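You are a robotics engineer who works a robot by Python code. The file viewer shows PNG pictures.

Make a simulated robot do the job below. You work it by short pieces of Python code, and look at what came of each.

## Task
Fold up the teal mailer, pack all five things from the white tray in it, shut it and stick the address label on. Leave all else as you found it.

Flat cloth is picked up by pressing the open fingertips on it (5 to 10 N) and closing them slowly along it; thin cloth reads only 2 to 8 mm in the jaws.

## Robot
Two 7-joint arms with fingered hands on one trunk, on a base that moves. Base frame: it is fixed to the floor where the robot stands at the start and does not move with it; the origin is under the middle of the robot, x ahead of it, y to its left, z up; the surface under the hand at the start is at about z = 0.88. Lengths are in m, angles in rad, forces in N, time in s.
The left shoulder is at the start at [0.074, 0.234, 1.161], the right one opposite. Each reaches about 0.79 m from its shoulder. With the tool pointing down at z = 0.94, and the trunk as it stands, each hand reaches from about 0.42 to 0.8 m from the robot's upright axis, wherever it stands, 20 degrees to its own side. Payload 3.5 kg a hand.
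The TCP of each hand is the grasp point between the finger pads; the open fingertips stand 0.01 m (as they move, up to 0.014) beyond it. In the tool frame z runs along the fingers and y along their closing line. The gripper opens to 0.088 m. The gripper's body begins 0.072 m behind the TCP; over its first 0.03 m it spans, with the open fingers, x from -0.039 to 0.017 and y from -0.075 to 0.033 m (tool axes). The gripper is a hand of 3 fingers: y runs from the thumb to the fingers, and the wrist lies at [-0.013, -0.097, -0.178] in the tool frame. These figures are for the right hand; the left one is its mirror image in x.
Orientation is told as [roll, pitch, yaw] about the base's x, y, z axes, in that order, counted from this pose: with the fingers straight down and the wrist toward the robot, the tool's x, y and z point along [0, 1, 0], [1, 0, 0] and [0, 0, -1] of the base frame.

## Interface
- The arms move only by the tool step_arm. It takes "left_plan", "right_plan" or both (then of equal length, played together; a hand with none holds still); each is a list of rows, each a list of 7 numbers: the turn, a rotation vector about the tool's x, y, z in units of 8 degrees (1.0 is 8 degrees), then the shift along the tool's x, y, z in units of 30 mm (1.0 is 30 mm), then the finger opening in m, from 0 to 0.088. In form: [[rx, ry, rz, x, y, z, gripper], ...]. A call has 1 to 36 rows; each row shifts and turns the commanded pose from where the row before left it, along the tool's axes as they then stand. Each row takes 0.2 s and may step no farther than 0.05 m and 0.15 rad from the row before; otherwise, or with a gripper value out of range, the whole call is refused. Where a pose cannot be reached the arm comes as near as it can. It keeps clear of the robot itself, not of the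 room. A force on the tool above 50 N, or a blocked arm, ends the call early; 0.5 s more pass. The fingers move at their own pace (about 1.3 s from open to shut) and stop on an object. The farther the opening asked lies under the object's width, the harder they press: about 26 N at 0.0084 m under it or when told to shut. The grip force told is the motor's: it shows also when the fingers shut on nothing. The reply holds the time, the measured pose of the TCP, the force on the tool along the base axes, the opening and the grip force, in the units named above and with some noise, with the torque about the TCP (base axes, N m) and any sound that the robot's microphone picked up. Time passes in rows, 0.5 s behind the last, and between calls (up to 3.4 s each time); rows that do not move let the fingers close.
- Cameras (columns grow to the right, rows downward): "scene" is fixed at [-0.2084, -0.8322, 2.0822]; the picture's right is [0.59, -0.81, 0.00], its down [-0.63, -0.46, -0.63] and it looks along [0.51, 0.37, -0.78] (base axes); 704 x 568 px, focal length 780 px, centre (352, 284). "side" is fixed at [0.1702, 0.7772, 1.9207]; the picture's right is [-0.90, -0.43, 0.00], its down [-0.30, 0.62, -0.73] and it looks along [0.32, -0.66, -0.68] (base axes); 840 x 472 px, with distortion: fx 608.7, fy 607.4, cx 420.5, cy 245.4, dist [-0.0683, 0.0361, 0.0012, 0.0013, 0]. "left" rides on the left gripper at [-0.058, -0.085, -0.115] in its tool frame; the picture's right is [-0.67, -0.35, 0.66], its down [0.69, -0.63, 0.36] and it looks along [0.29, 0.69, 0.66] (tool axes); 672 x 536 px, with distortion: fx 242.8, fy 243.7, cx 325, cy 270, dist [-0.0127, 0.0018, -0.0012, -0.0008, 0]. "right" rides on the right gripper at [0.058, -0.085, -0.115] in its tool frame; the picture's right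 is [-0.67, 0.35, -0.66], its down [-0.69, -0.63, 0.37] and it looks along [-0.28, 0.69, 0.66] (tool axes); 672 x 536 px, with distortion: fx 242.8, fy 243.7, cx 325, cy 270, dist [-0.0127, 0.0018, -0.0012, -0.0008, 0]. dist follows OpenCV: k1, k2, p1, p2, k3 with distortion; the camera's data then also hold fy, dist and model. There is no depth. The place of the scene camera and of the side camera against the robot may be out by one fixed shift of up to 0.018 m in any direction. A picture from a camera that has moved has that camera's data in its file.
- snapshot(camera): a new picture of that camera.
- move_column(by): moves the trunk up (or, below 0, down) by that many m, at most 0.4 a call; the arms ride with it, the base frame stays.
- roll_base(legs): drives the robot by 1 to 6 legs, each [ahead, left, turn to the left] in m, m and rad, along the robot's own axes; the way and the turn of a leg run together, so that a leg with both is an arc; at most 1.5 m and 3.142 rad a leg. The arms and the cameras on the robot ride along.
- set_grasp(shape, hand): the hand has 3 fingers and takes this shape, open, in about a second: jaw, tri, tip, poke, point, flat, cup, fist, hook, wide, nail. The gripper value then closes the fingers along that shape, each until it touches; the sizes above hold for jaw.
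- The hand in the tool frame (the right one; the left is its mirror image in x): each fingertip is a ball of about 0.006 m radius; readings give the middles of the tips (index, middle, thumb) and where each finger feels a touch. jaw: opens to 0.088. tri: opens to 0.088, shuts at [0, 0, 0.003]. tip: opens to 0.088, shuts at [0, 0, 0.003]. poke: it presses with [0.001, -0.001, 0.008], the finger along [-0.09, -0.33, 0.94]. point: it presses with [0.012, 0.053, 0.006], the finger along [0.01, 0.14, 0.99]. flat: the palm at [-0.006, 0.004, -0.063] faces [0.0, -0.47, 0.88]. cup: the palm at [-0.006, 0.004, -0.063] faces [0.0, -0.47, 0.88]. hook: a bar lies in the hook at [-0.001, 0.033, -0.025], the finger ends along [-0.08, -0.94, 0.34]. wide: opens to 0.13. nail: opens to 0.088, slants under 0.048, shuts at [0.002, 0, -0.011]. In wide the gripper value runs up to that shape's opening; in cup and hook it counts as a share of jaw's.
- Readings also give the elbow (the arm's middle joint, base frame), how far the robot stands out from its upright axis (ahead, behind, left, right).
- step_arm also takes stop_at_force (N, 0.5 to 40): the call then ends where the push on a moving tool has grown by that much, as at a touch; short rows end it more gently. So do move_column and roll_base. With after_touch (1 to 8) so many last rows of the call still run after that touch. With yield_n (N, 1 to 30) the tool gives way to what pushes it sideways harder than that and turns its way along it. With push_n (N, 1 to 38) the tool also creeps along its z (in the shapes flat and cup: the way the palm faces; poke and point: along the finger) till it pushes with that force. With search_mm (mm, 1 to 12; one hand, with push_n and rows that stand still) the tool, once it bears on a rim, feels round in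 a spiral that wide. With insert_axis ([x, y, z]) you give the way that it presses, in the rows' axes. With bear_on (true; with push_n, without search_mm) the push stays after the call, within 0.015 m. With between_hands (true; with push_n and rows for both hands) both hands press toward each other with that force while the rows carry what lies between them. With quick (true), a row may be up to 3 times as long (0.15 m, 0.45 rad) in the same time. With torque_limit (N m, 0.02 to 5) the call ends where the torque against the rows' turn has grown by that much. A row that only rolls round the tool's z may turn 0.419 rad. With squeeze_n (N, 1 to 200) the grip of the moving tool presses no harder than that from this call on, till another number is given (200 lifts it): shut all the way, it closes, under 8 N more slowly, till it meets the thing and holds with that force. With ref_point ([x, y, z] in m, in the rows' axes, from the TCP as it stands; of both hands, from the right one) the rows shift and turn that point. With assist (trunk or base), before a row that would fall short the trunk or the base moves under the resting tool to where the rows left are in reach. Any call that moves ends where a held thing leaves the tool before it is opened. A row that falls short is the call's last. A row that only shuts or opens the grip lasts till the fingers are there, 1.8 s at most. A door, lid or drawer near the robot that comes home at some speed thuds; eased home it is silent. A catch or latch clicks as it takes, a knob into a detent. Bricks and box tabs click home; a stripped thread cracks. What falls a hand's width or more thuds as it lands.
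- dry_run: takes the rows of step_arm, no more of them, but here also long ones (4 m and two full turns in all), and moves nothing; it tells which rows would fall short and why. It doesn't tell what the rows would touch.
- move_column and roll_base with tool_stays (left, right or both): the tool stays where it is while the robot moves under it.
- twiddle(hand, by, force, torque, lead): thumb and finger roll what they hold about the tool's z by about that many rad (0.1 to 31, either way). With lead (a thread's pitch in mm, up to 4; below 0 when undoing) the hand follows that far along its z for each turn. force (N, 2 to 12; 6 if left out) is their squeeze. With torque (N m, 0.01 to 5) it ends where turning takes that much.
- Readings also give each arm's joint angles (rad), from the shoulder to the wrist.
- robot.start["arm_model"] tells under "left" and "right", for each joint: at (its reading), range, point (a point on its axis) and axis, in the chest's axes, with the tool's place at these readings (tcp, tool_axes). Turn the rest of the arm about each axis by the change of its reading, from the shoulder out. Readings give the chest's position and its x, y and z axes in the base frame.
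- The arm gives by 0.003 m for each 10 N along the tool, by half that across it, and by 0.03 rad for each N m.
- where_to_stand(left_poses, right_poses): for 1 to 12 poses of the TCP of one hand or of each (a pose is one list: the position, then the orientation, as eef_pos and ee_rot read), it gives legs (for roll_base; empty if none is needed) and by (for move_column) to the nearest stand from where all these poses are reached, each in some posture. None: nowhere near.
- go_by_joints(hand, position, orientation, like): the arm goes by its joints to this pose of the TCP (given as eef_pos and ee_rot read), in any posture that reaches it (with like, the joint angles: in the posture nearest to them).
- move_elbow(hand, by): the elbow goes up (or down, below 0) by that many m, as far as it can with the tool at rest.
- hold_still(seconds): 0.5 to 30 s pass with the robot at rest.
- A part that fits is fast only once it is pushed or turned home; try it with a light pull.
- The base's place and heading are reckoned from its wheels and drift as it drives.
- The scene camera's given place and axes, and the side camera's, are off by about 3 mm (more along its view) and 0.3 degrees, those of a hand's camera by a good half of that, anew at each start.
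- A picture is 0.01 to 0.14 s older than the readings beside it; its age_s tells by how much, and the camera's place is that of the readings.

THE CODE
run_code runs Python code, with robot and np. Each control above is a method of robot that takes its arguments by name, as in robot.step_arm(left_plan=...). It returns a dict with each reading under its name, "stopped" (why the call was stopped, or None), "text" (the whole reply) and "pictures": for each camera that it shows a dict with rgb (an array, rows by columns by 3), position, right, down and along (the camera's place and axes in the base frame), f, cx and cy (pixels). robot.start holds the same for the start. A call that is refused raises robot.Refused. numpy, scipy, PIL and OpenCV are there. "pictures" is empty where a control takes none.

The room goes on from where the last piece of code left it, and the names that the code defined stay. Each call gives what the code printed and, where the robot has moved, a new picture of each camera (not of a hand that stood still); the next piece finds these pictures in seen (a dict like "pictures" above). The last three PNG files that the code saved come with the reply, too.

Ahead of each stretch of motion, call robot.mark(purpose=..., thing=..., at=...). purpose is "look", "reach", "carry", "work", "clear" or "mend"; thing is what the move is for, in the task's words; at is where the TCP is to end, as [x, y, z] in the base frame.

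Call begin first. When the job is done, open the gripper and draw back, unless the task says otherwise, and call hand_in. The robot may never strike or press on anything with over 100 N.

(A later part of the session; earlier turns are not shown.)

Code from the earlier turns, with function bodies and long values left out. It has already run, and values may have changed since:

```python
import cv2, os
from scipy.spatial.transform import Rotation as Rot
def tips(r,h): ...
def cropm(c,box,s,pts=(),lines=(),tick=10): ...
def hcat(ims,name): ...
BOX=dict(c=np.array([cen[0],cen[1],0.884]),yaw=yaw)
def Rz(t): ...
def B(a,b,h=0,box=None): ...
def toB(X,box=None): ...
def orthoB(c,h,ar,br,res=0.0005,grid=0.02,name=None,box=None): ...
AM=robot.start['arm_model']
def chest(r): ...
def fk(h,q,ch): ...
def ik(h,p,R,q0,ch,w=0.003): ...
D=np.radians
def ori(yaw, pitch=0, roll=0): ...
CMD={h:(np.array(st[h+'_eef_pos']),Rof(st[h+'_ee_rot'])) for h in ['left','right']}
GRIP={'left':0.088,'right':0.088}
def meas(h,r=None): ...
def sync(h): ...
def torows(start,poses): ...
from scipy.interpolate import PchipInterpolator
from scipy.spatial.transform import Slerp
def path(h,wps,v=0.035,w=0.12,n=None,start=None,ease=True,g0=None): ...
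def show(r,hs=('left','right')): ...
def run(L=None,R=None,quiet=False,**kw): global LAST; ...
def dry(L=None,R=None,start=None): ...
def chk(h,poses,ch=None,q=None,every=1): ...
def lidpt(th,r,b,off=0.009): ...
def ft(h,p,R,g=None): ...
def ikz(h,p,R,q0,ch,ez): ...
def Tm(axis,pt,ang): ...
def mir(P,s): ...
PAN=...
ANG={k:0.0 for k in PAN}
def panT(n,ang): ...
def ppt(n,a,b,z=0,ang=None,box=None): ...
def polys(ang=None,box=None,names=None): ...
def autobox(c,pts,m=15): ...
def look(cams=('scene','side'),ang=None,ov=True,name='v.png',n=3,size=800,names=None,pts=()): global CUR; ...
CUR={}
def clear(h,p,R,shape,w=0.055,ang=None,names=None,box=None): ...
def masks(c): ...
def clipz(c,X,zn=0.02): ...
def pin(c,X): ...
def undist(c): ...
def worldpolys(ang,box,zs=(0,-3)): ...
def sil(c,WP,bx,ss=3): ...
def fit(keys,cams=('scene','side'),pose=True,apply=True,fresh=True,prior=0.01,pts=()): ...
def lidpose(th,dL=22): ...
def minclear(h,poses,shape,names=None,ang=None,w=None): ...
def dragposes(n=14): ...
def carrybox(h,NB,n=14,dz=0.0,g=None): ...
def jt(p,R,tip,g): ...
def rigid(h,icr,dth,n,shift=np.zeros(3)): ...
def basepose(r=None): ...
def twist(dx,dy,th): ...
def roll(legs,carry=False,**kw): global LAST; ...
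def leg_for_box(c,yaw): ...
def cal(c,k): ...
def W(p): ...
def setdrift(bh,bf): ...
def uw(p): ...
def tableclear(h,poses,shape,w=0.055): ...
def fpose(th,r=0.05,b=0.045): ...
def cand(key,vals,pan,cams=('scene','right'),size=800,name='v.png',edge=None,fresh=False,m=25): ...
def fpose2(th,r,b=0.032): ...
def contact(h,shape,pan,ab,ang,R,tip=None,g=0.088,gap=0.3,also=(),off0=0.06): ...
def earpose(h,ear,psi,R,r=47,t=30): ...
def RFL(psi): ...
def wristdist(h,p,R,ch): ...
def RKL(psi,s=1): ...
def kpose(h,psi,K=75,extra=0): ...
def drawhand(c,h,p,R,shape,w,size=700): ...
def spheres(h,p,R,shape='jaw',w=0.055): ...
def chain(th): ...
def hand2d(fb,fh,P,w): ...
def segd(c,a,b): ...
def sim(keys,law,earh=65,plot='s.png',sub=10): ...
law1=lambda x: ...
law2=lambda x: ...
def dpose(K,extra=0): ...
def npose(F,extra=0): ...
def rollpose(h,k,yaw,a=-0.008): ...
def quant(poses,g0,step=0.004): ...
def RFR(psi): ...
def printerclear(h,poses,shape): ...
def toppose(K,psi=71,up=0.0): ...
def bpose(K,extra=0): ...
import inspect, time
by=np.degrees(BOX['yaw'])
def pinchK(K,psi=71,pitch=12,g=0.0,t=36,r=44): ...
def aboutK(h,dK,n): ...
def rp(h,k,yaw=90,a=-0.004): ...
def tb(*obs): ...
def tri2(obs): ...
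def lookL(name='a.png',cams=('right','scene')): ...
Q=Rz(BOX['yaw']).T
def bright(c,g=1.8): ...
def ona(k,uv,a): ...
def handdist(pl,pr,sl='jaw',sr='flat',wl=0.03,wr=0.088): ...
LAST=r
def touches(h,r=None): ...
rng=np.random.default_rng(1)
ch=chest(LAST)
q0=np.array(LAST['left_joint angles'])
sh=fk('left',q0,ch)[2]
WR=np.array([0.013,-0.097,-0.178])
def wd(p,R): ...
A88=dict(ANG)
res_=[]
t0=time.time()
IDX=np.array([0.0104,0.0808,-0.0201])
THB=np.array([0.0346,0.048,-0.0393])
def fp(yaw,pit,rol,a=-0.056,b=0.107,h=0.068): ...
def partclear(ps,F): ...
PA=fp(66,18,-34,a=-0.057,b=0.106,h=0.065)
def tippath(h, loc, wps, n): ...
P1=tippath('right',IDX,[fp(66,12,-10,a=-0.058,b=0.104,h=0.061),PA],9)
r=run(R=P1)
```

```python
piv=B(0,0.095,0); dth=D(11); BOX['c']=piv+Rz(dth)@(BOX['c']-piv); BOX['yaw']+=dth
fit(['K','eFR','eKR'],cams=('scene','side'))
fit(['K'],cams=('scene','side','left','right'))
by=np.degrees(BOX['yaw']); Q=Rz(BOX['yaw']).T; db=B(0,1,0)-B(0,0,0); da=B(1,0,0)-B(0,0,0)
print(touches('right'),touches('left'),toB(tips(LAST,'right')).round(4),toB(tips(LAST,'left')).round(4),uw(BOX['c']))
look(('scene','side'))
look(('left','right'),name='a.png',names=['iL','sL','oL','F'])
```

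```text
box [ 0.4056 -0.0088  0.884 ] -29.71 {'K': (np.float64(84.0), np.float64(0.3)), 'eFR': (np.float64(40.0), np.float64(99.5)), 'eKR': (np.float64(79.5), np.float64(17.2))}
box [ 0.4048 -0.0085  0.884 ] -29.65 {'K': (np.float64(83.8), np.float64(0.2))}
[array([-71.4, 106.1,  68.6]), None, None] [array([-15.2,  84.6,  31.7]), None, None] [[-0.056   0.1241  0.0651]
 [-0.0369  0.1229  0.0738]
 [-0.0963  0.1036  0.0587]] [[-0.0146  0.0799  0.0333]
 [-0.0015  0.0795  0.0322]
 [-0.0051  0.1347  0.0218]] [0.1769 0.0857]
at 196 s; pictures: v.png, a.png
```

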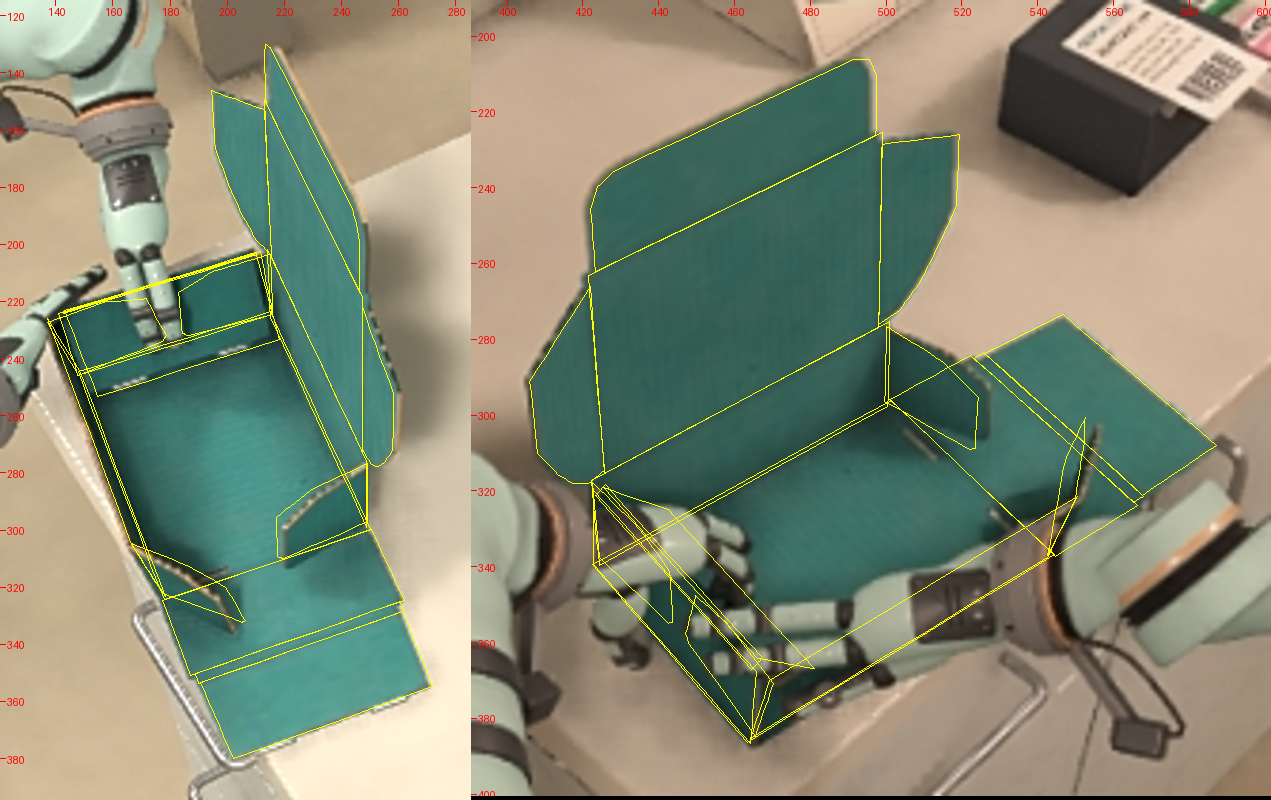

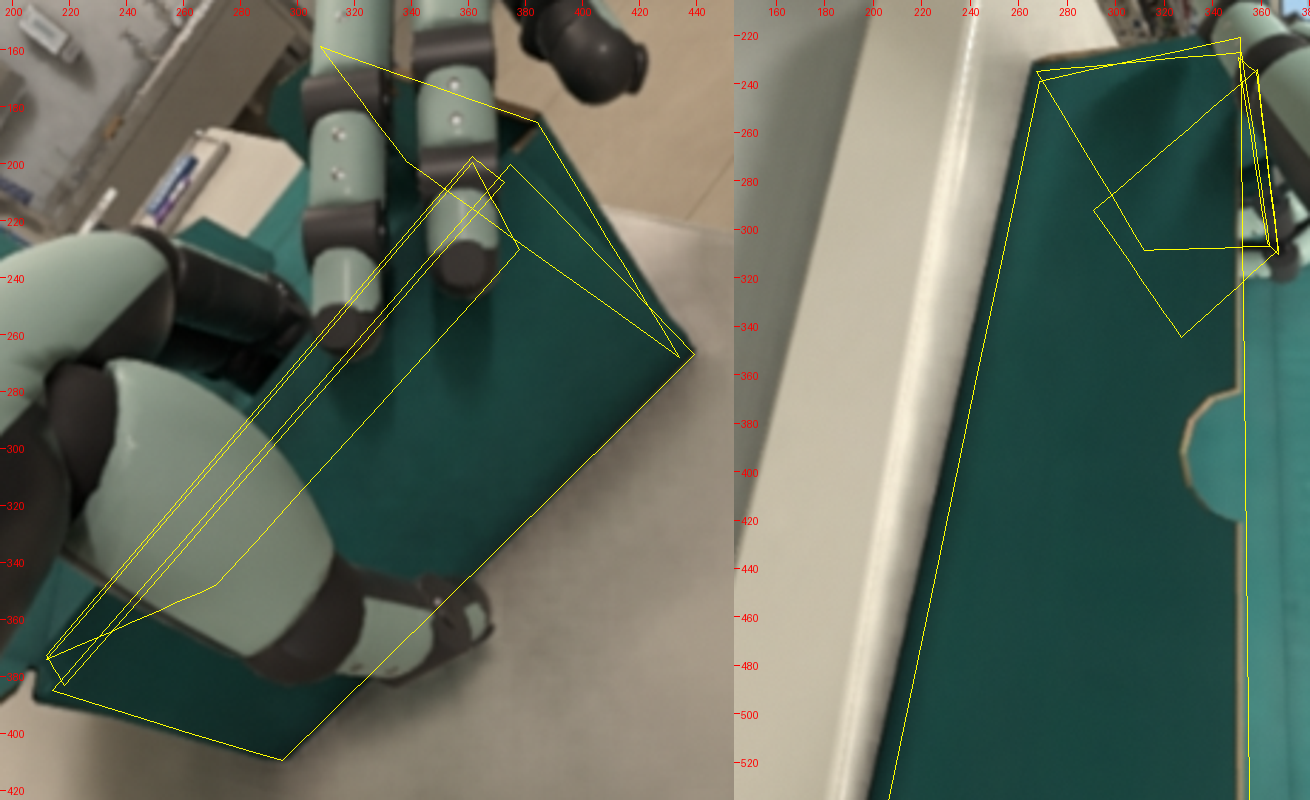

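```python
ANG.update(F=80.5,oL=88,sL=45,iL=107,eKR=70,eFR=35)
CP=np.array([0.012,0.0601,-0.0318])
def cp(yaw,pit,rol,a,b,h):
    R=ori(by+yaw,pit,rol); return (B(a,b,h)-R@CP,R,0.088)
LS=(B(0.003,0.0985,0.0295),ori(by-90,14),0.028)
print('left',clear('left',LS[0],LS[1],'jaw',0.028,names=['dL','oL','iL','sL']))
for nm,ps,F in [('now',meas('right'),80.5),('B',cp(69,18,-38,-0.069,0.102,0.070),80.5),('C',cp(71,18,-38,-0.056,0.102,0.069),89),('D',cp(71,18,-38,-0.056,0.102,0.061),89)]:
    print(nm,'thumb',(toB(ps[0]+ps[1]@THB)*1000).round(),'idx',(toB(ps[0]+ps[1]@IDX)*1000).round(),partclear(ps,F),handdist(LS,ps,wl=0.028))
chk('right',[cp(69,18,-38,-0.069,0.102,0.070),cp(71,18,-38,-0.056,0.102,0.069)])
chk('left',[LS])
```

```text
left {'dL': (18.7, 0), 'oL': (-0.4, 28), 'iL': (-2.6, 12), 'sL': (9.2, 6)}
now thumb [-96. 104.  59.] idx [-57. 124.  65.] body 19.9 idx 2.6 thumbbase 22.5 thumbtip 6.1 (np.float64(21.1), 23, 18)
B thumb [-93.  96.  59.] idx [-57. 122.  67.] body 16.5 idx 5.1 thumbbase 14.1 thumbtip 2.3 (np.float64(21.9), 22, 18)
C thumb [-79.  95.  58.] idx [-44. 123.  66.] body 13.1 idx 5.0 thumbbase 8.7 thumbtip -1.7 (np.float64(10.3), 23, 18)
D thumb [-79.  95.  50.] idx [-44. 123.  58.] body 5.3 idx -2.9 thumbbase 8.3 thumbtip -1.6 (np.float64(10.3), 23, 18)
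0 err 0.000 0.00 [ 0.76  0.71 -1.05  1.86  0.5  -0.65  0.11] elbow [-0.022 -0.13   1.064]
1 err 0.000 0.00 [ 0.83  0.72 -1.1   1.79  0.55 -0.55  0.06] elbow [-0.01  -0.135  1.078]
0 err 0.000 0.00 [ 0.92  0.32 -0.49  0.98  1.91 -1.49 -0.77] elbow [0.363 0.418 1.066]
at 196 s; pictures: none, as the robot has not moved
```

```python
LS=(B(0.003,0.0978,0.0295),ori(by-90,14),0.030)
sync('right')
PB=cp(68,18,-38,-0.070,0.102,0.0705); PC=cp(71,18,-38,-0.057,0.102,0.0695)
PL=quant(path('left',[LS],v=0.008,w=0.05,n=4),GRIP['left'])
PR=tippath('right',CP,[PB],4)
CMDs=CMD['right']; CMD['right']=(PB[0],PB[1]); PR+=tippath('right',CP,[PC],5); CMD['right']=CMDs
print([p[2] for p in PL])
robot.mark(purpose='work',thing='teal mailer, front wall',at=[float(x) for x in PC[0]])
r=run(L=PL,R=PR)
print(touches('right'),touches('left'),Q@np.array(LAST['right_ft_force']),toB(tips(r,'right')).round(4))
fit(['K'],cams=('scene','side','left','right'),apply=False)
cand('F',[80,85,90],['F'],cams=('right','left'),size=700,fresh=True)
```

```text
[0.044, 0.037, 0.03222727272727273, 0.03222727272727273]
t 199.0 stopped: None
left pos [0.4564 0.0763 0.9132] box [0.0029 0.0993 0.0292] err [ 0.0007  0.0013 -0.0003] rot err 0.005 F [0.2, -2.2, 1.0] w 0.0323 gf 0.1
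right pos [0.3972 0.0475 0.9212] box [-0.0343  0.045   0.0372] err [ 0.001   0.0001 -0.0012] rot err 0.003 F [-0.8, -0.1, 1.7] w 0.0001 gf 0.1
  | left_touch: [[-0.0058, 0.0175, 0.0053], [0.0087, 0.0167, 0.0052], -]
  | right_touch: [[0.0112, 0.0687, -0.0287], -, [0.0295, 0.0496, -0.036]]
  | left joints allow a turn about the tool's z of: [0.524, -2.618]
  | right joints allow a turn about the tool's z of: [1.047, -0.698]
  | stops so far: 2, the hardest at 52 N
[array([-52.3, 111. ,  68.7]), None, array([-73.2,  96.6,  58.2])] [array([-2.9, 81. , 28.3]), array([11.6, 81.8, 28.2]), None] [-0.6458 -0.4826  1.7   ] [[-0.0452  0.1253  0.0686]
 [-0.0268  0.1268  0.0765]
 [-0.0794  0.0957  0.0574]]
box [ 0.4099 -0.0093  0.884 ] -31.88 {'K': (np.float64(83.6), np.float64(0.2))}
at 199 s; pictures: scene, right, left, side, v.png
```

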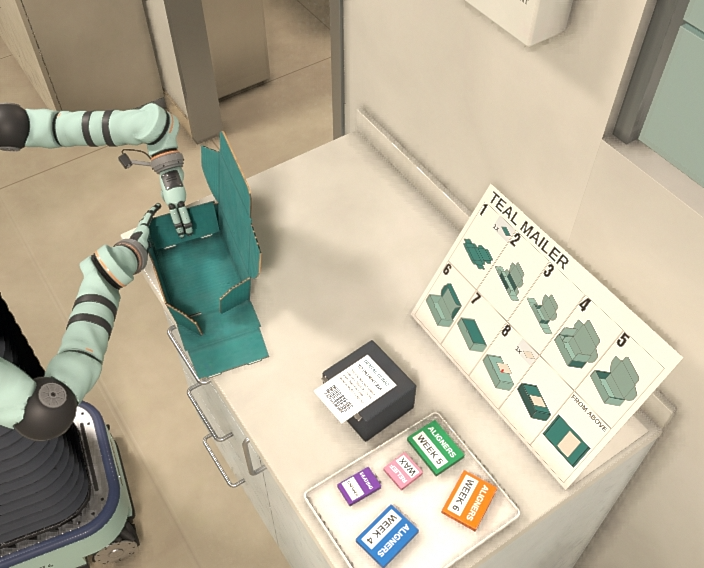

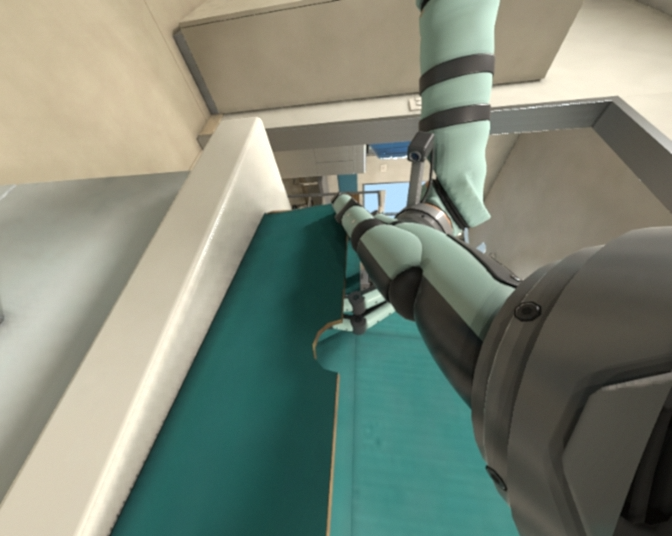

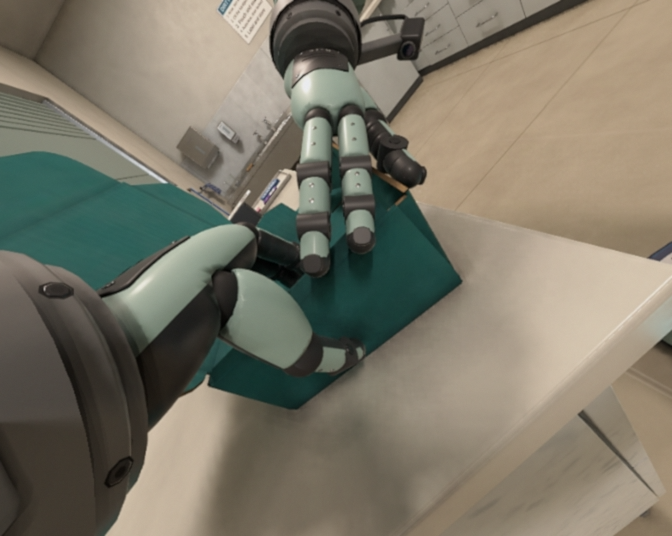

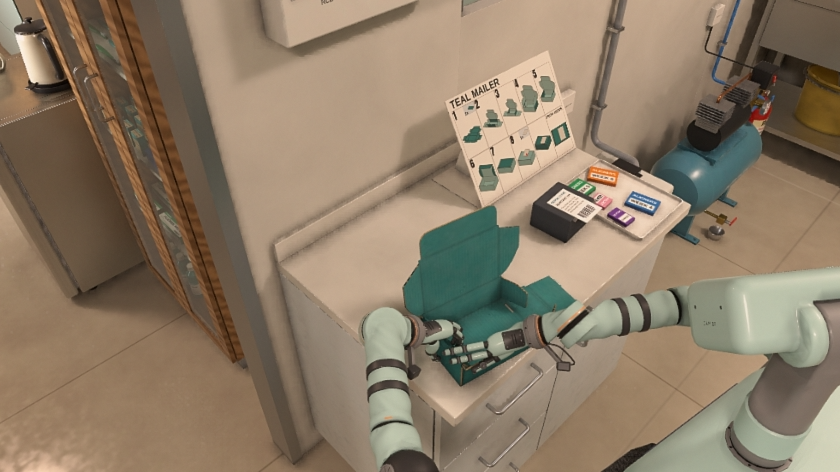

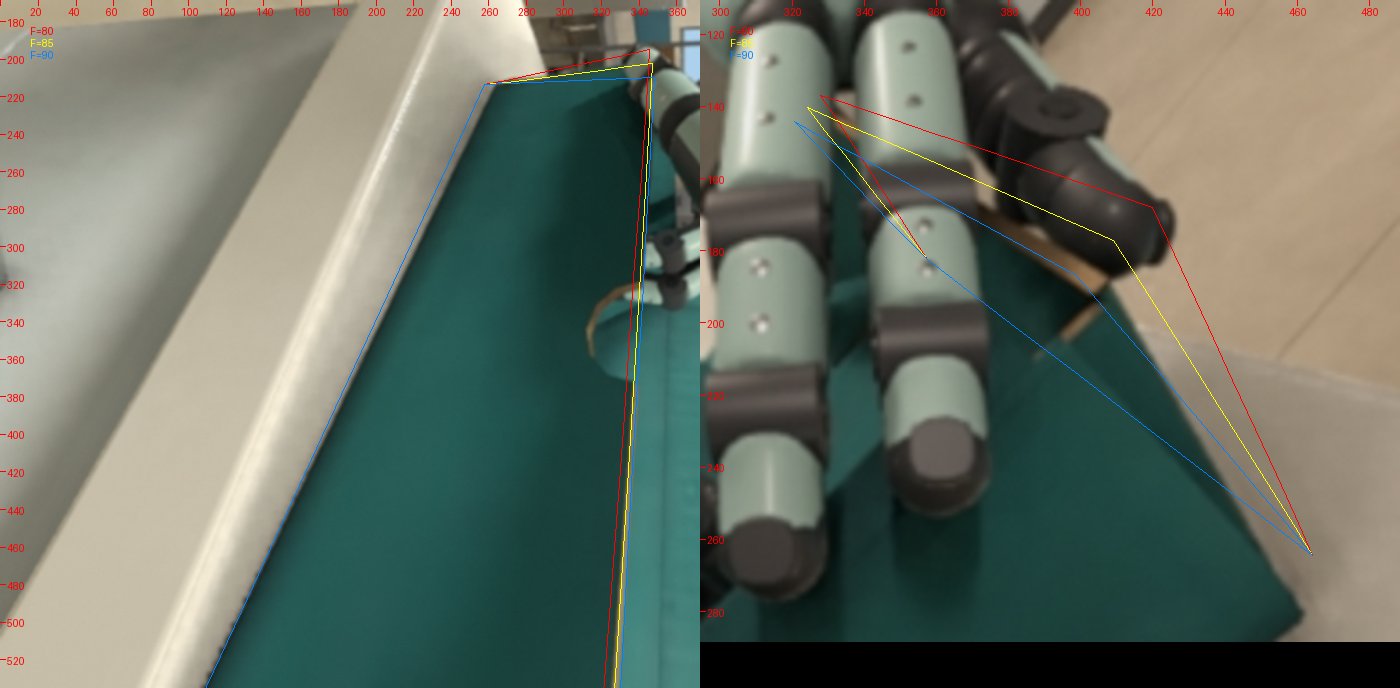

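```python
fit(['K'],cams=('scene','side','left','right'))
by=np.degrees(BOX['yaw']); Q=Rz(BOX['yaw']).T; db=B(0,1,0)-B(0,0,0); da=B(1,0,0)-B(0,0,0)
print(touches('right'),touches('left'),toB(tips(LAST,'right')).round(4),toB(tips(LAST,'left')).round(4))
cand('F',[80,85,90],['F'],cams=('right','left'),size=700)
look(('left',),name='a.png',names=['iL','sL','oL'])
```

```text
box [ 0.4099 -0.0093  0.884 ] -31.88 {'K': (np.float64(83.7), np.float64(0.2))}
[array([-61.3, 106.8,  68.7]), None, array([-81.7,  91.6,  58.2])] [array([-10.9,  78.8,  28.3]), array([ 3.6, 80.1, 28.2]), None] [[-0.0548  0.1214  0.0686]
 [-0.0365  0.1236  0.0765]
 [-0.0879  0.0905  0.0574]] [[-0.0113  0.0751  0.0313]
 [ 0.0041  0.0758  0.0323]
 [-0.0061  0.1191  0.0207]]
at 199 s; pictures: v.png, a.png
```

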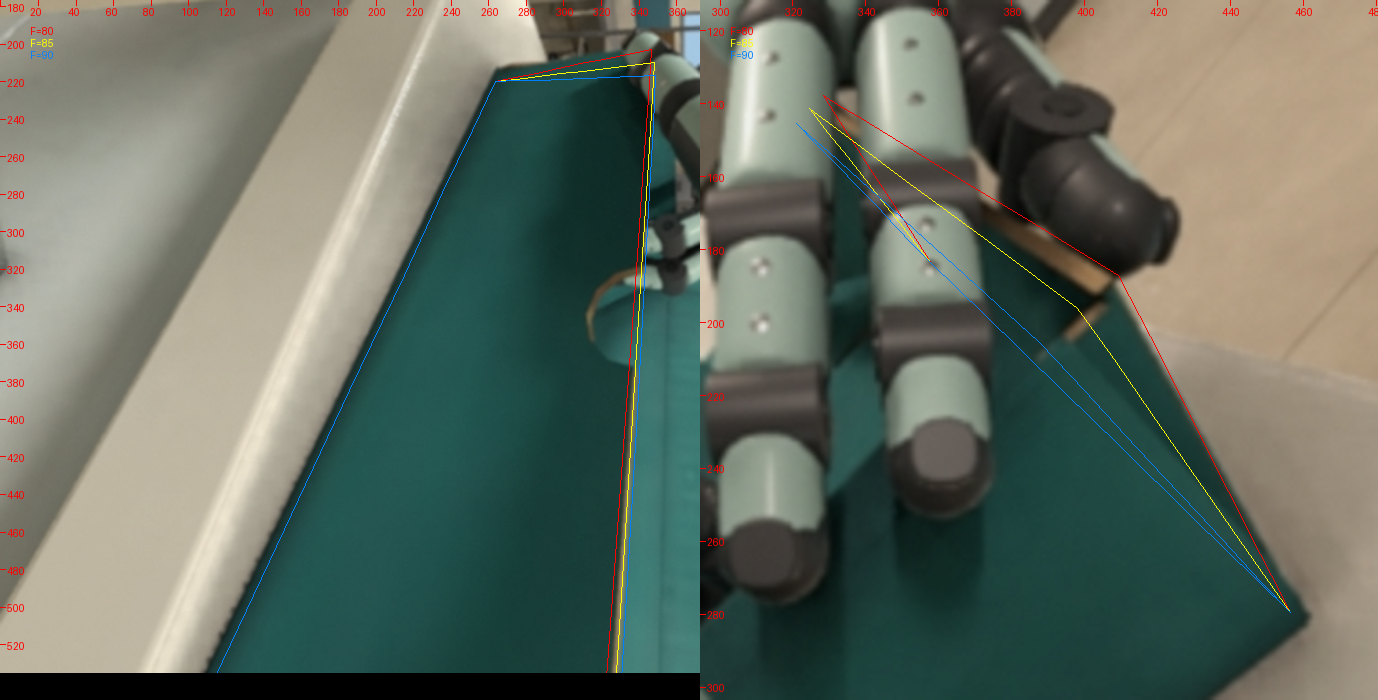

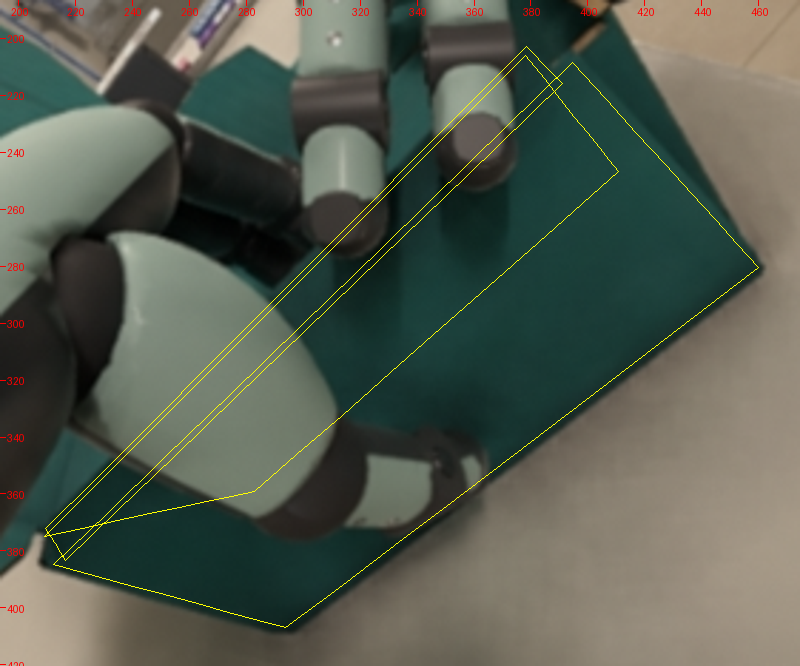

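```python
ANG.update(F=81.5)
_sph0=spheres
def spheres(h,p,R,shape='jaw',w=0.055):
    c,r=_sph0(h,p,R,shape,w)
    if shape=='flat':
        sg=-1 if h=='left' else 1
        for i0,pts in ((5,[(0.008,0.018,-0.058),(0.0087,0.0475,-0.0465),(0.0095,0.0652,-0.0357),(0.0104,0.0808,-0.0201)]),(12,[(-0.011,0.018,-0.06),(-0.010,0.052,-0.046),(-0.010,0.073,-0.033),(-0.0099,0.0892,-0.0166)])):
            pts=np.array(pts); pts[:,0]*=sg
            l=np.array([np.interp([0,.5,1,1.5,2,2.5,3],range(4),pts[:,k]) for k in range(3)]).T; c[i0:i0+7]=p+l@R.T
    return c,r
CP=np.array([0.0095,0.0495,-0.0364])
for yaw,pit,rol,a0,hh in [(68,18,-15,-0.062,0.070),(72,18,-15,-0.062,0.070),(76,18,-15,-0.064,0.070),(72,18,-15,-0.062,0.060),(85,18,-15,-0.062,0.060),(72,16,-8,-0.060,0.070),(80,16,-8,-0.060,0.060)]:
    ps=cp(yaw,pit,rol,a0,0.105,hh)
    print((yaw,pit,rol,a0,hh),'thumb',(toB(ps[0]+ps[1]@THB)*1000).round(),partclear(ps,81.5),'|',partclear(ps,86),handdist(meas('left'),ps,wl=0.032),handdist(rp('left',(62,62,24,48),a=0.014),ps,wl=0.048),handdist(rp('left',(88,28,8,16),a=0.014),ps,wl=0.016),clear('right',ps[0],ps[1],'flat',names=['sL']))
for k in [(62,62,24,48),(68,45,18,38),(78,32,14,26),(88,28,8,16),(93,26,6,11)]:
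    ps=rp('left',k,a=0.014); print(k,clear('left',ps[0],ps[1],'jaw',ps[2],names=['dL','oL','sL'])); chk('left',[ps])
```

```text
(68, 18, -15, -0.062, 0.07) thumb [-86. 112.  66.] body 11.1 idx 7.9 thumbbase 8.7 thumbtip -0.3 | body 10.2 idx 7.0 thumbbase 12.7 thumbtip 3.4 (np.float64(-1.2), 23, 18) (np.float64(19.4), 24, 18) (np.float64(18.4), 23, 18) {'sL': (0.5, 8)}
(72, 18, -15, -0.062, 0.07) thumb [-86. 110.  66.] body 11.9 idx 8.5 thumbbase 6.7 thumbtip -1.2 | body 10.4 idx 7.0 thumbbase 10.6 thumbtip 2.9 (np.float64(1.5), 23, 18) (np.float64(22.0), 24, 18) (np.float64(21.0), 23, 18) {'sL': (0.5, 8)}
(76, 18, -15, -0.064, 0.07) thumb [-89. 109.  66.] body 12.5 idx 8.7 thumbbase 6.3 thumbtip -0.1 | body 10.6 idx 7.0 thumbbase 10.0 thumbtip 4.6 (np.float64(6.3), 23, 18) (np.float64(26.7), 24, 18) (np.float64(25.8), 23, 18) {'sL': (0.5, 8)}
(72, 18, -15, -0.062, 0.06) thumb [-86. 110.  56.] body 2.5 idx -0.5 thumbbase 2.5 thumbtip -0.8 | body 0.5 idx -3.0 thumbbase 7.4 thumbtip 3.3 (np.float64(3.3), 24, 18) (np.float64(25.0), 24, 18) (np.float64(22.6), 24, 18) {'sL': (-6.6, 8)}
(85, 18, -15, -0.062, 0.06) thumb [-87. 105.  56.] body 9.9 idx 5.7 thumbbase -6.3 thumbtip -4.3 | body 5.9 idx 1.2 thumbbase -1.5 thumbtip 0.5 (np.float64(12.5), 23, 17) (np.float64(33.0), 24, 17) (np.float64(31.8), 24, 17) {'sL': (-6.7, 8)}
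(72, 16, -8, -0.06, 0.07) thumb [-85. 111.  69.] body 14.2 idx 11.0 thumbbase 7.8 thumbtip -0.4 | body 12.1 idx 8.8 thumbbase 10.8 thumbtip 2.6 (np.float64(1.0), 23, 18) (np.float64(21.1), 24, 18) (np.float64(20.2), 24, 18) {'sL': (0.5, 8)}
(80, 16, -8, -0.06, 0.06) thumb [-85. 107.  59.] body 10.2 idx 6.5 thumbbase -3.2 thumbtip -4.1 | body 6.4 idx 2.1 thumbbase 0.7 thumbtip 1.0 (np.float64(7.4), 24, 17) (np.float64(29.1), 24, 17) (np.float64(26.8), 24, 17) {'sL': (-6.6, 8)}
(62, 62, 24, 48) {'dL': (18.4, 0), 'oL': (-1.2, 28), 'sL': (8.0, 27)}
0 err 0.000 0.00 [ 0.99  0.27 -0.37  0.77  2.07 -1.57 -0.95] elbow [0.364 0.397 1.081]
(68, 45, 18, 38) {'dL': (12.9, 0), 'oL': (-2.3, 28), 'sL': (7.9, 26)}
0 err 0.000 0.00 [ 1.01  0.27 -0.43  0.78  2.   -1.55 -0.91] elbow [0.365 0.394 1.085]
(78, 32, 14, 26) {'dL': (10.9, 0), 'oL': (-2.8, 28), 'sL': (9.3, 24)}
0 err 0.000 0.00 [ 1.02  0.27 -0.47  0.77  1.95 -1.54 -0.89] elbow [0.366 0.392 1.087]
(88, 28, 8, 16) {'dL': (7.9, 0), 'oL': (-2.1, 28), 'sL': (8.6, 24)}
0 err 0.000 0.00 [ 1.04  0.28 -0.52  0.8   1.89 -1.55 -0.81] elbow [0.369 0.391 1.093]
(93, 26, 6, 11) {'dL': (7.2, 0), 'oL': (-1.9, 28), 'sL': (7.3, 6)}
0 err 0.000 0.00 [ 1.05  0.28 -0.54  0.81  1.88 -1.56 -0.79] elbow [0.37  0.39  1.095]
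at 199 s; pictures: none, as the robot has not moved
```

```python
sync('right'); 
P_a=cp(73,17,-26,-0.068,0.096,0.077); P_b=cp(74,16,-15,-0.063,0.105,0.0735); P_c=cp(75,16,-15,-0.063,0.105,0.060)
print((toB(CMD['right'][0]+CMD['right'][1]@CP)*1000).round())
PR=tippath('right',CP,[P_a,P_b],6)
CMDs=CMD['right']; CMD['right']=(P_b[0],P_b[1]); PR+=tippath('right',CP,[P_c],4); CMD['right']=CMDs
LS=(B(0.010,0.0968,0.0295),ori(by-90,14),GRIP['left'])
PL=path('left',[LS],n=4)
print([partclear(q,81.5) for q in PR[:6:2]],[handdist(PL[min(i,3)],q,wl=0.032)[0] for i,q in enumerate(PR)]); chk('right',PR,every=5)
robot.mark(purpose='work',thing='teal mailer, top of the left wall',at=[float(x) for x in P_c[0]])
r=run(L=PL,R=PR)
print(touches('right'),touches('left'),Q@np.array(LAST['right_ft_force']),toB(tips(r,'right')).round(4))
fit(['K'],cams=('scene','side','left','right'),apply=False)
cand('F',[80,85,90],['F'],cams=('right','left'),size=700,fresh=True)
```

```text
[-67.  87.  71.]
['body 14.9 idx 8.8 thumbbase 9.0 thumbtip -0.3', 'body 19.6 idx 14.2 thumbbase 13.9 thumbtip 2.8', 'body 18.1 idx 13.8 thumbbase 11.7 thumbtip 1.8'] [np.float64(12.1), np.float64(16.6), np.float64(21.0), np.float64(22.4), np.float64(21.0), np.float64(20.0), np.float64(20.3), np.float64(21.3), np.float64(22.4), np.float64(22.7)]
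0 err 0.000 0.00 [ 0.84  0.72 -1.1   1.79  0.6  -0.57  0.06] elbow [-0.007 -0.136  1.08 ]
5 err 0.000 0.00 [ 1.07  0.73 -1.31  1.65  1.16 -0.46 -0.03] elbow [ 0.035 -0.142  1.13 ]
9 err 0.000 0.00 [ 1.08  0.71 -1.34  1.61  1.21 -0.41 -0.11] elbow [ 0.038 -0.139  1.129]
t 201.6 stopped: None
left pos [0.4704 0.0681 0.9119] box [0.0105 0.0977 0.0279] err [ 0.0009  0.0005 -0.0016] rot err 0.002 F [-0.1, -0.8, 0.9] w 0.0331 gf 0.0
right pos [0.3992 0.0717 0.9011] box [-0.0519  0.0631  0.0171] err [-0.0002  0.0001  0.0016] rot err 0.012 F [1.5, -1.1, 3.3] w 0.0808 gf 0.2
  | left_touch: [[-0.004, 0.0174, 0.0057], [0.0095, 0.0164, 0.0053], [-0.0002, -0.018, 0.0038]]
  | right_touch: [[0.0098, 0.0562, -0.0408], -, -]
  | left joints allow a turn about the tool's z of: [0.175, -3.316]
  | right joints allow a turn about the tool's z of: [1.571, 0.0]
  | stops so far: 2, the hardest at 52 N
[array([-63.3, 110. ,  68. ]), None, None] [array([ 6.5, 79.4, 26.6]), array([20. , 80.5, 26.7]), array([ 10.3, 114.2,  19.8])] [ 1.8547 -0.1419  3.3   ] [[-0.0516  0.1385  0.0589]
 [-0.0327  0.1417  0.0588]
 [-0.0874  0.1085  0.0583]]
box [ 0.4126 -0.0089  0.884 ] -32.18 {'K': (np.float64(83.2), np.float64(0.2))}
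at 202 s; pictures: scene, right, left, side, v.png
```

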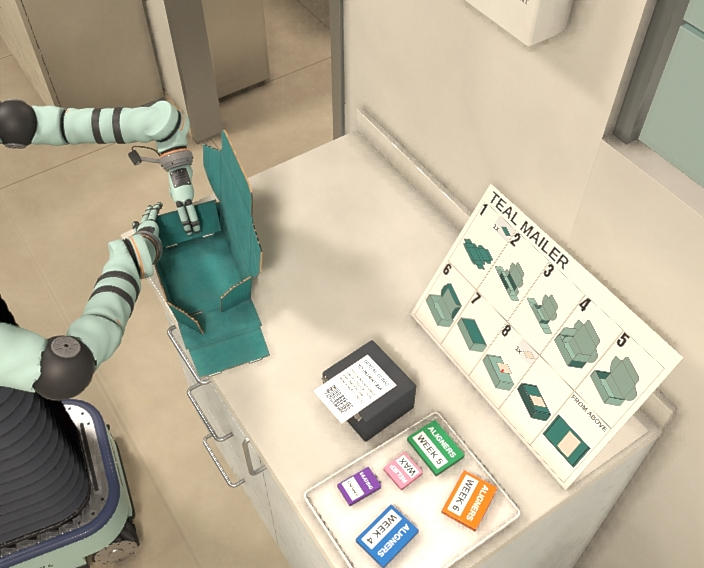

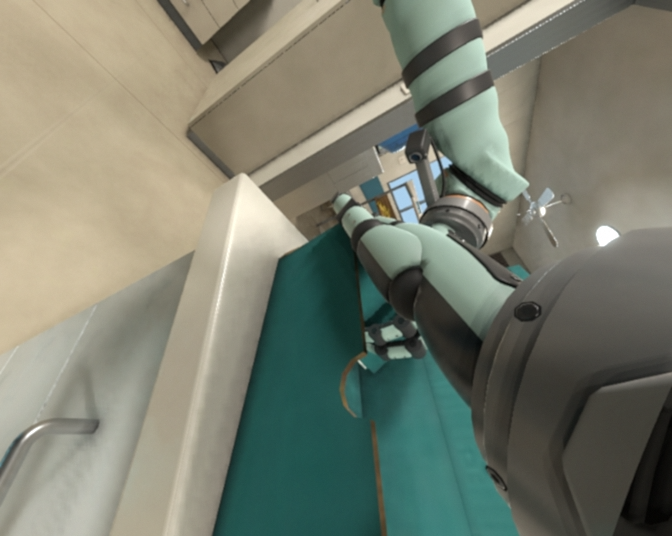

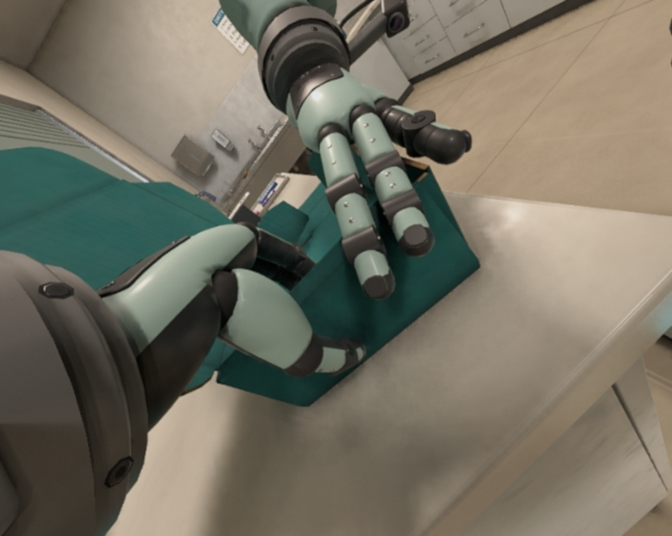

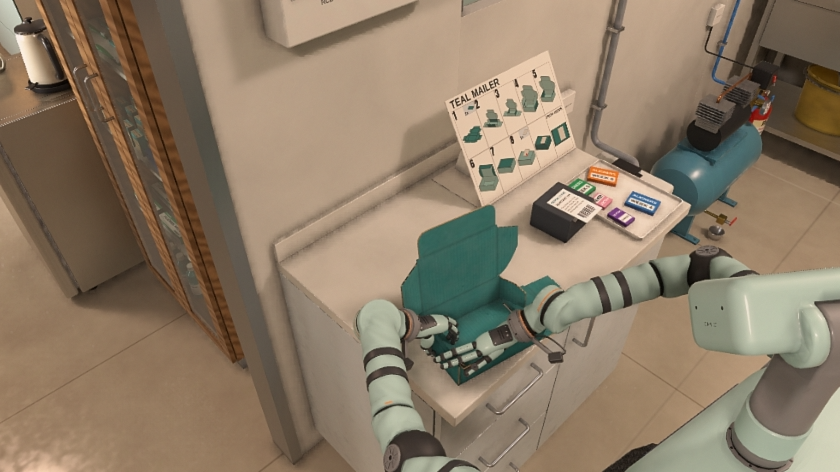

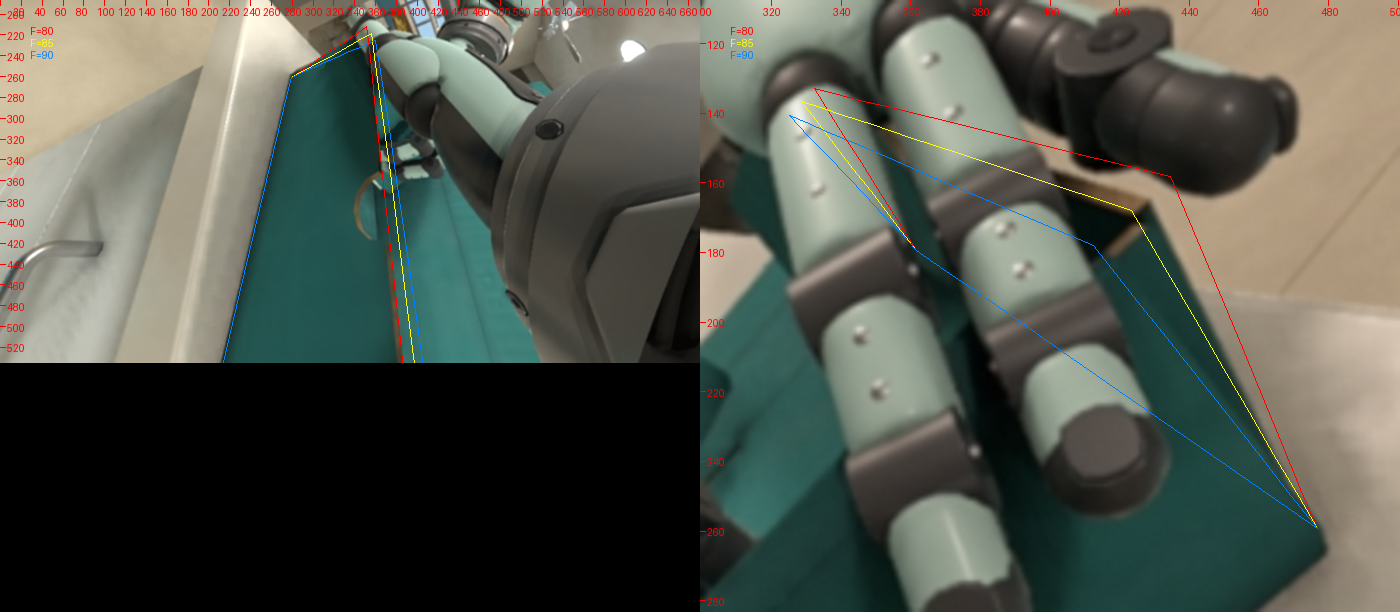

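```python
fit(['K'],cams=('scene','side','left','right'),fresh=False)
def upd():
    global by,Q,db,da
    by=np.degrees(BOX['yaw']); Q=Rz(BOX['yaw']).T; db=B(0,1,0)-B(0,0,0); da=B(1,0,0)-B(0,0,0)
upd()
CP=np.array([0.0098,0.0562,-0.0408]); c0=toB(CMD['right'][0]+CMD['right'][1]@CP); print(c0)
P_d=cp(84,11,-13,c0[0]+0.003,c0[1]-0.003,c0[2]-0.013)
PR=tippath('right',CP,[P_d],6)
PL=[(CMD['left'][0],CMD['left'][1],GRIP['left'])]*3+quant(path('left',[rp('left',(67,44,18,40),a=0.009),rp('left',(60,58,22,49),a=0.009)],v=0.008,w=0.05),GRIP['left'])
print(len(PL)); chk('right',PR,every=5)
r=run(L=PL,R=PR)
print(touches('right'),touches('left'),Q@np.array(LAST['right_ft_force']),toB(tips(r,'right')).round(4))
fit(['K'],cams=('scene','side','left','right'),apply=False)
cand('F',[80,85,90],['F'],cams=('right','left'),size=700,fresh=True)
```

```text
box [ 0.4123 -0.0093  0.884 ] -32.08 {'K': (np.float64(83.2), np.float64(0.2))}
[-0.0659  0.109   0.0658]
8
0 err 0.000 0.00 [ 1.1   0.72 -1.38  1.59  1.25 -0.39 -0.15] elbow [ 0.042 -0.139  1.135]
5 err 0.000 0.00 [ 1.14  0.67 -1.37  1.46  1.76 -0.51 -0.63] elbow [ 0.056 -0.131  1.139]
t 203.8 stopped: None
left pos [0.4664 0.0648 0.9342] box [0.0065 0.0915 0.0502] err [0.0007 0.002  0.0008] rot err 0.005 F [-0.1, -0.8, 0.0] w 0.0473 gf 0.0
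right pos [0.4013 0.0668 0.8996] box [-0.0497  0.0586  0.0156] err [-0.0014  0.0031  0.0101] rot err 0.037 F [-0.9, 5.1, 20.5] w 0.0002 gf 0.2
  | right_touch: [[0.0097, 0.0531, -0.0431], [-0.0083, 0.0564, -0.0382], [0.0215, 0.0271, -0.0474]]
  | left joints allow a turn about the tool's z of: [0.175, -3.316]
  | right joints allow a turn about the tool's z of: [0.0, -3.84]
  | stops so far: 2, the hardest at 52 N
[array([-66.9, 102.5,  66.1]), array([-48.1, 104.9,  66.2]), array([-80.7,  77.5,  61.7])] [] [-3.4713  3.8432 20.5   ] [[-0.0607  0.1358  0.0544]
 [-0.04    0.14    0.0512]
 [-0.0903  0.1005  0.0559]]
box [ 0.4127 -0.0088  0.884 ] -32.15 {'K': (np.float64(83.8), np.float64(0.2))}
at 204 s; pictures: scene, right, left, side, v.png
```

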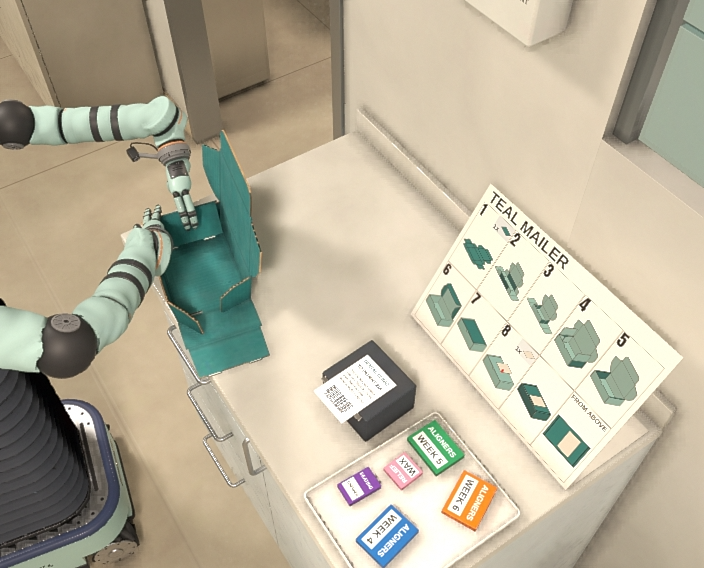

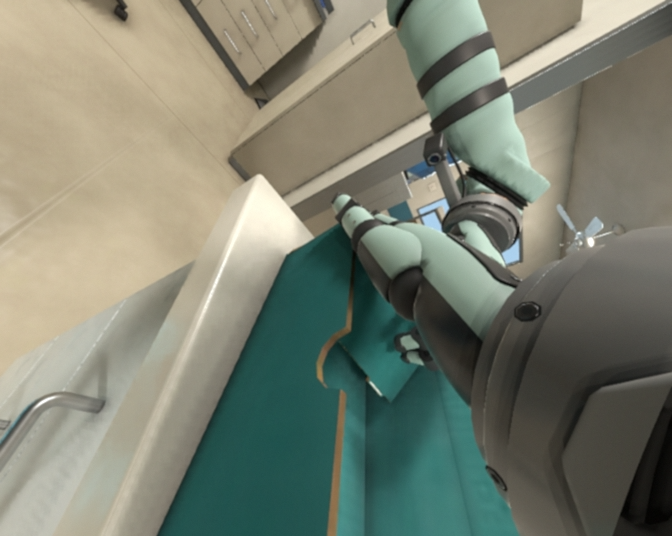

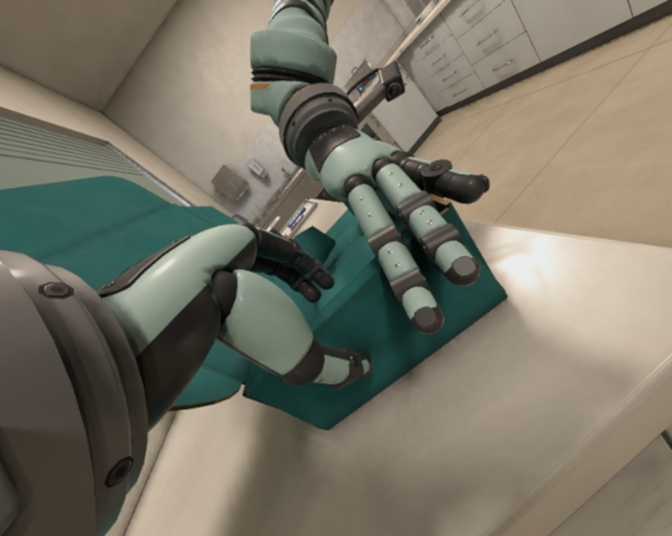

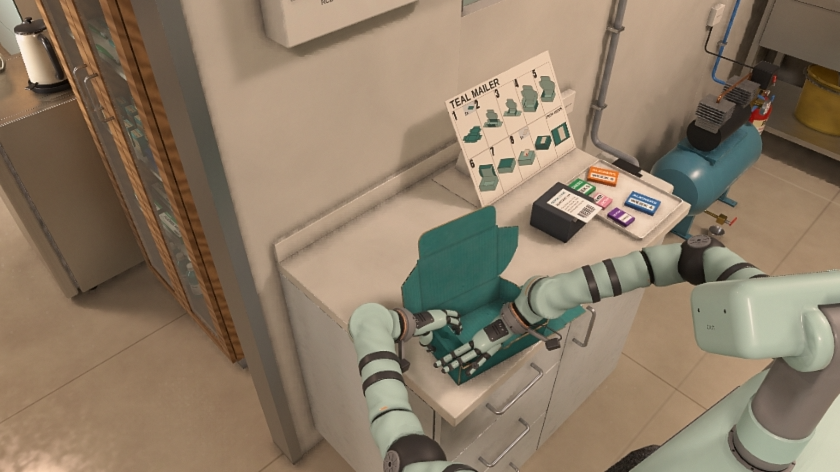

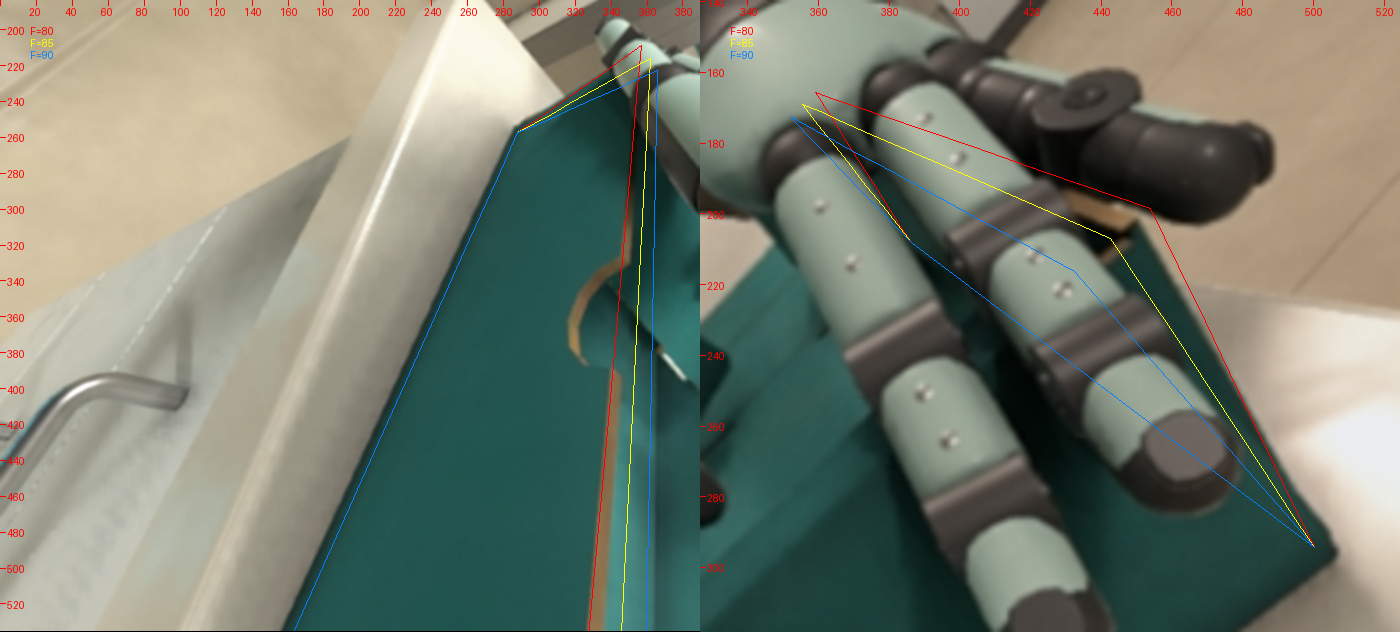

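```python
Fv=Q@np.array(LAST['right_ft_force']); Tv=Q@np.array(LAST['right_torque']); tc=toB(meas('right')[0])
print(Fv,Tv,tc,LAST['right_joint angles'],AM['right']['range'])
Tr=Tv+np.cross(tc-np.array([-0.058,0.1035,0.066]),Fv); print('torque about ridge point',Tr,'thumb vertical ~',-Tr[0]/0.026)
a=dict(ANG); 
ims=[]
c=CUR['right']; Ls=[]
for th in (35,45,55):
    a=dict(ANG); a.update(oL=90,sL=60,iL=180-60-th); Ls+=polys(a,names=['iL'])
ims.append(cropm(bright(c,1.4),(320,270,460,420),5,lines=Ls,tick=20))
c=CUR['scene']; ims.append(cropm(bright(c,1.2),(140,190,240,270),8,lines=Ls,tick=20))
hcat(ims,'a.png')
```

```text
[-3.4713  3.8432 20.5   ] [0.7503 0.1398 0.08  ] [-0.0497  0.0586  0.0156] [1.187, 0.703, -1.44, 1.499, 1.829, -0.428, -0.681] [[-1.15192, 2.96706], [-0.40143, 2.56563], [-2.56563, 2.56563], [0.03491, 2.51327], [-2.86234, 2.86234], [-2.86234, 2.86234], [-3.00197, 3.00197]]
torque about ridge point [ 0.0231  0.1455 -0.0442] thumb vertical ~ -0.8894821269144803
at 204 s; pictures: a.png
```

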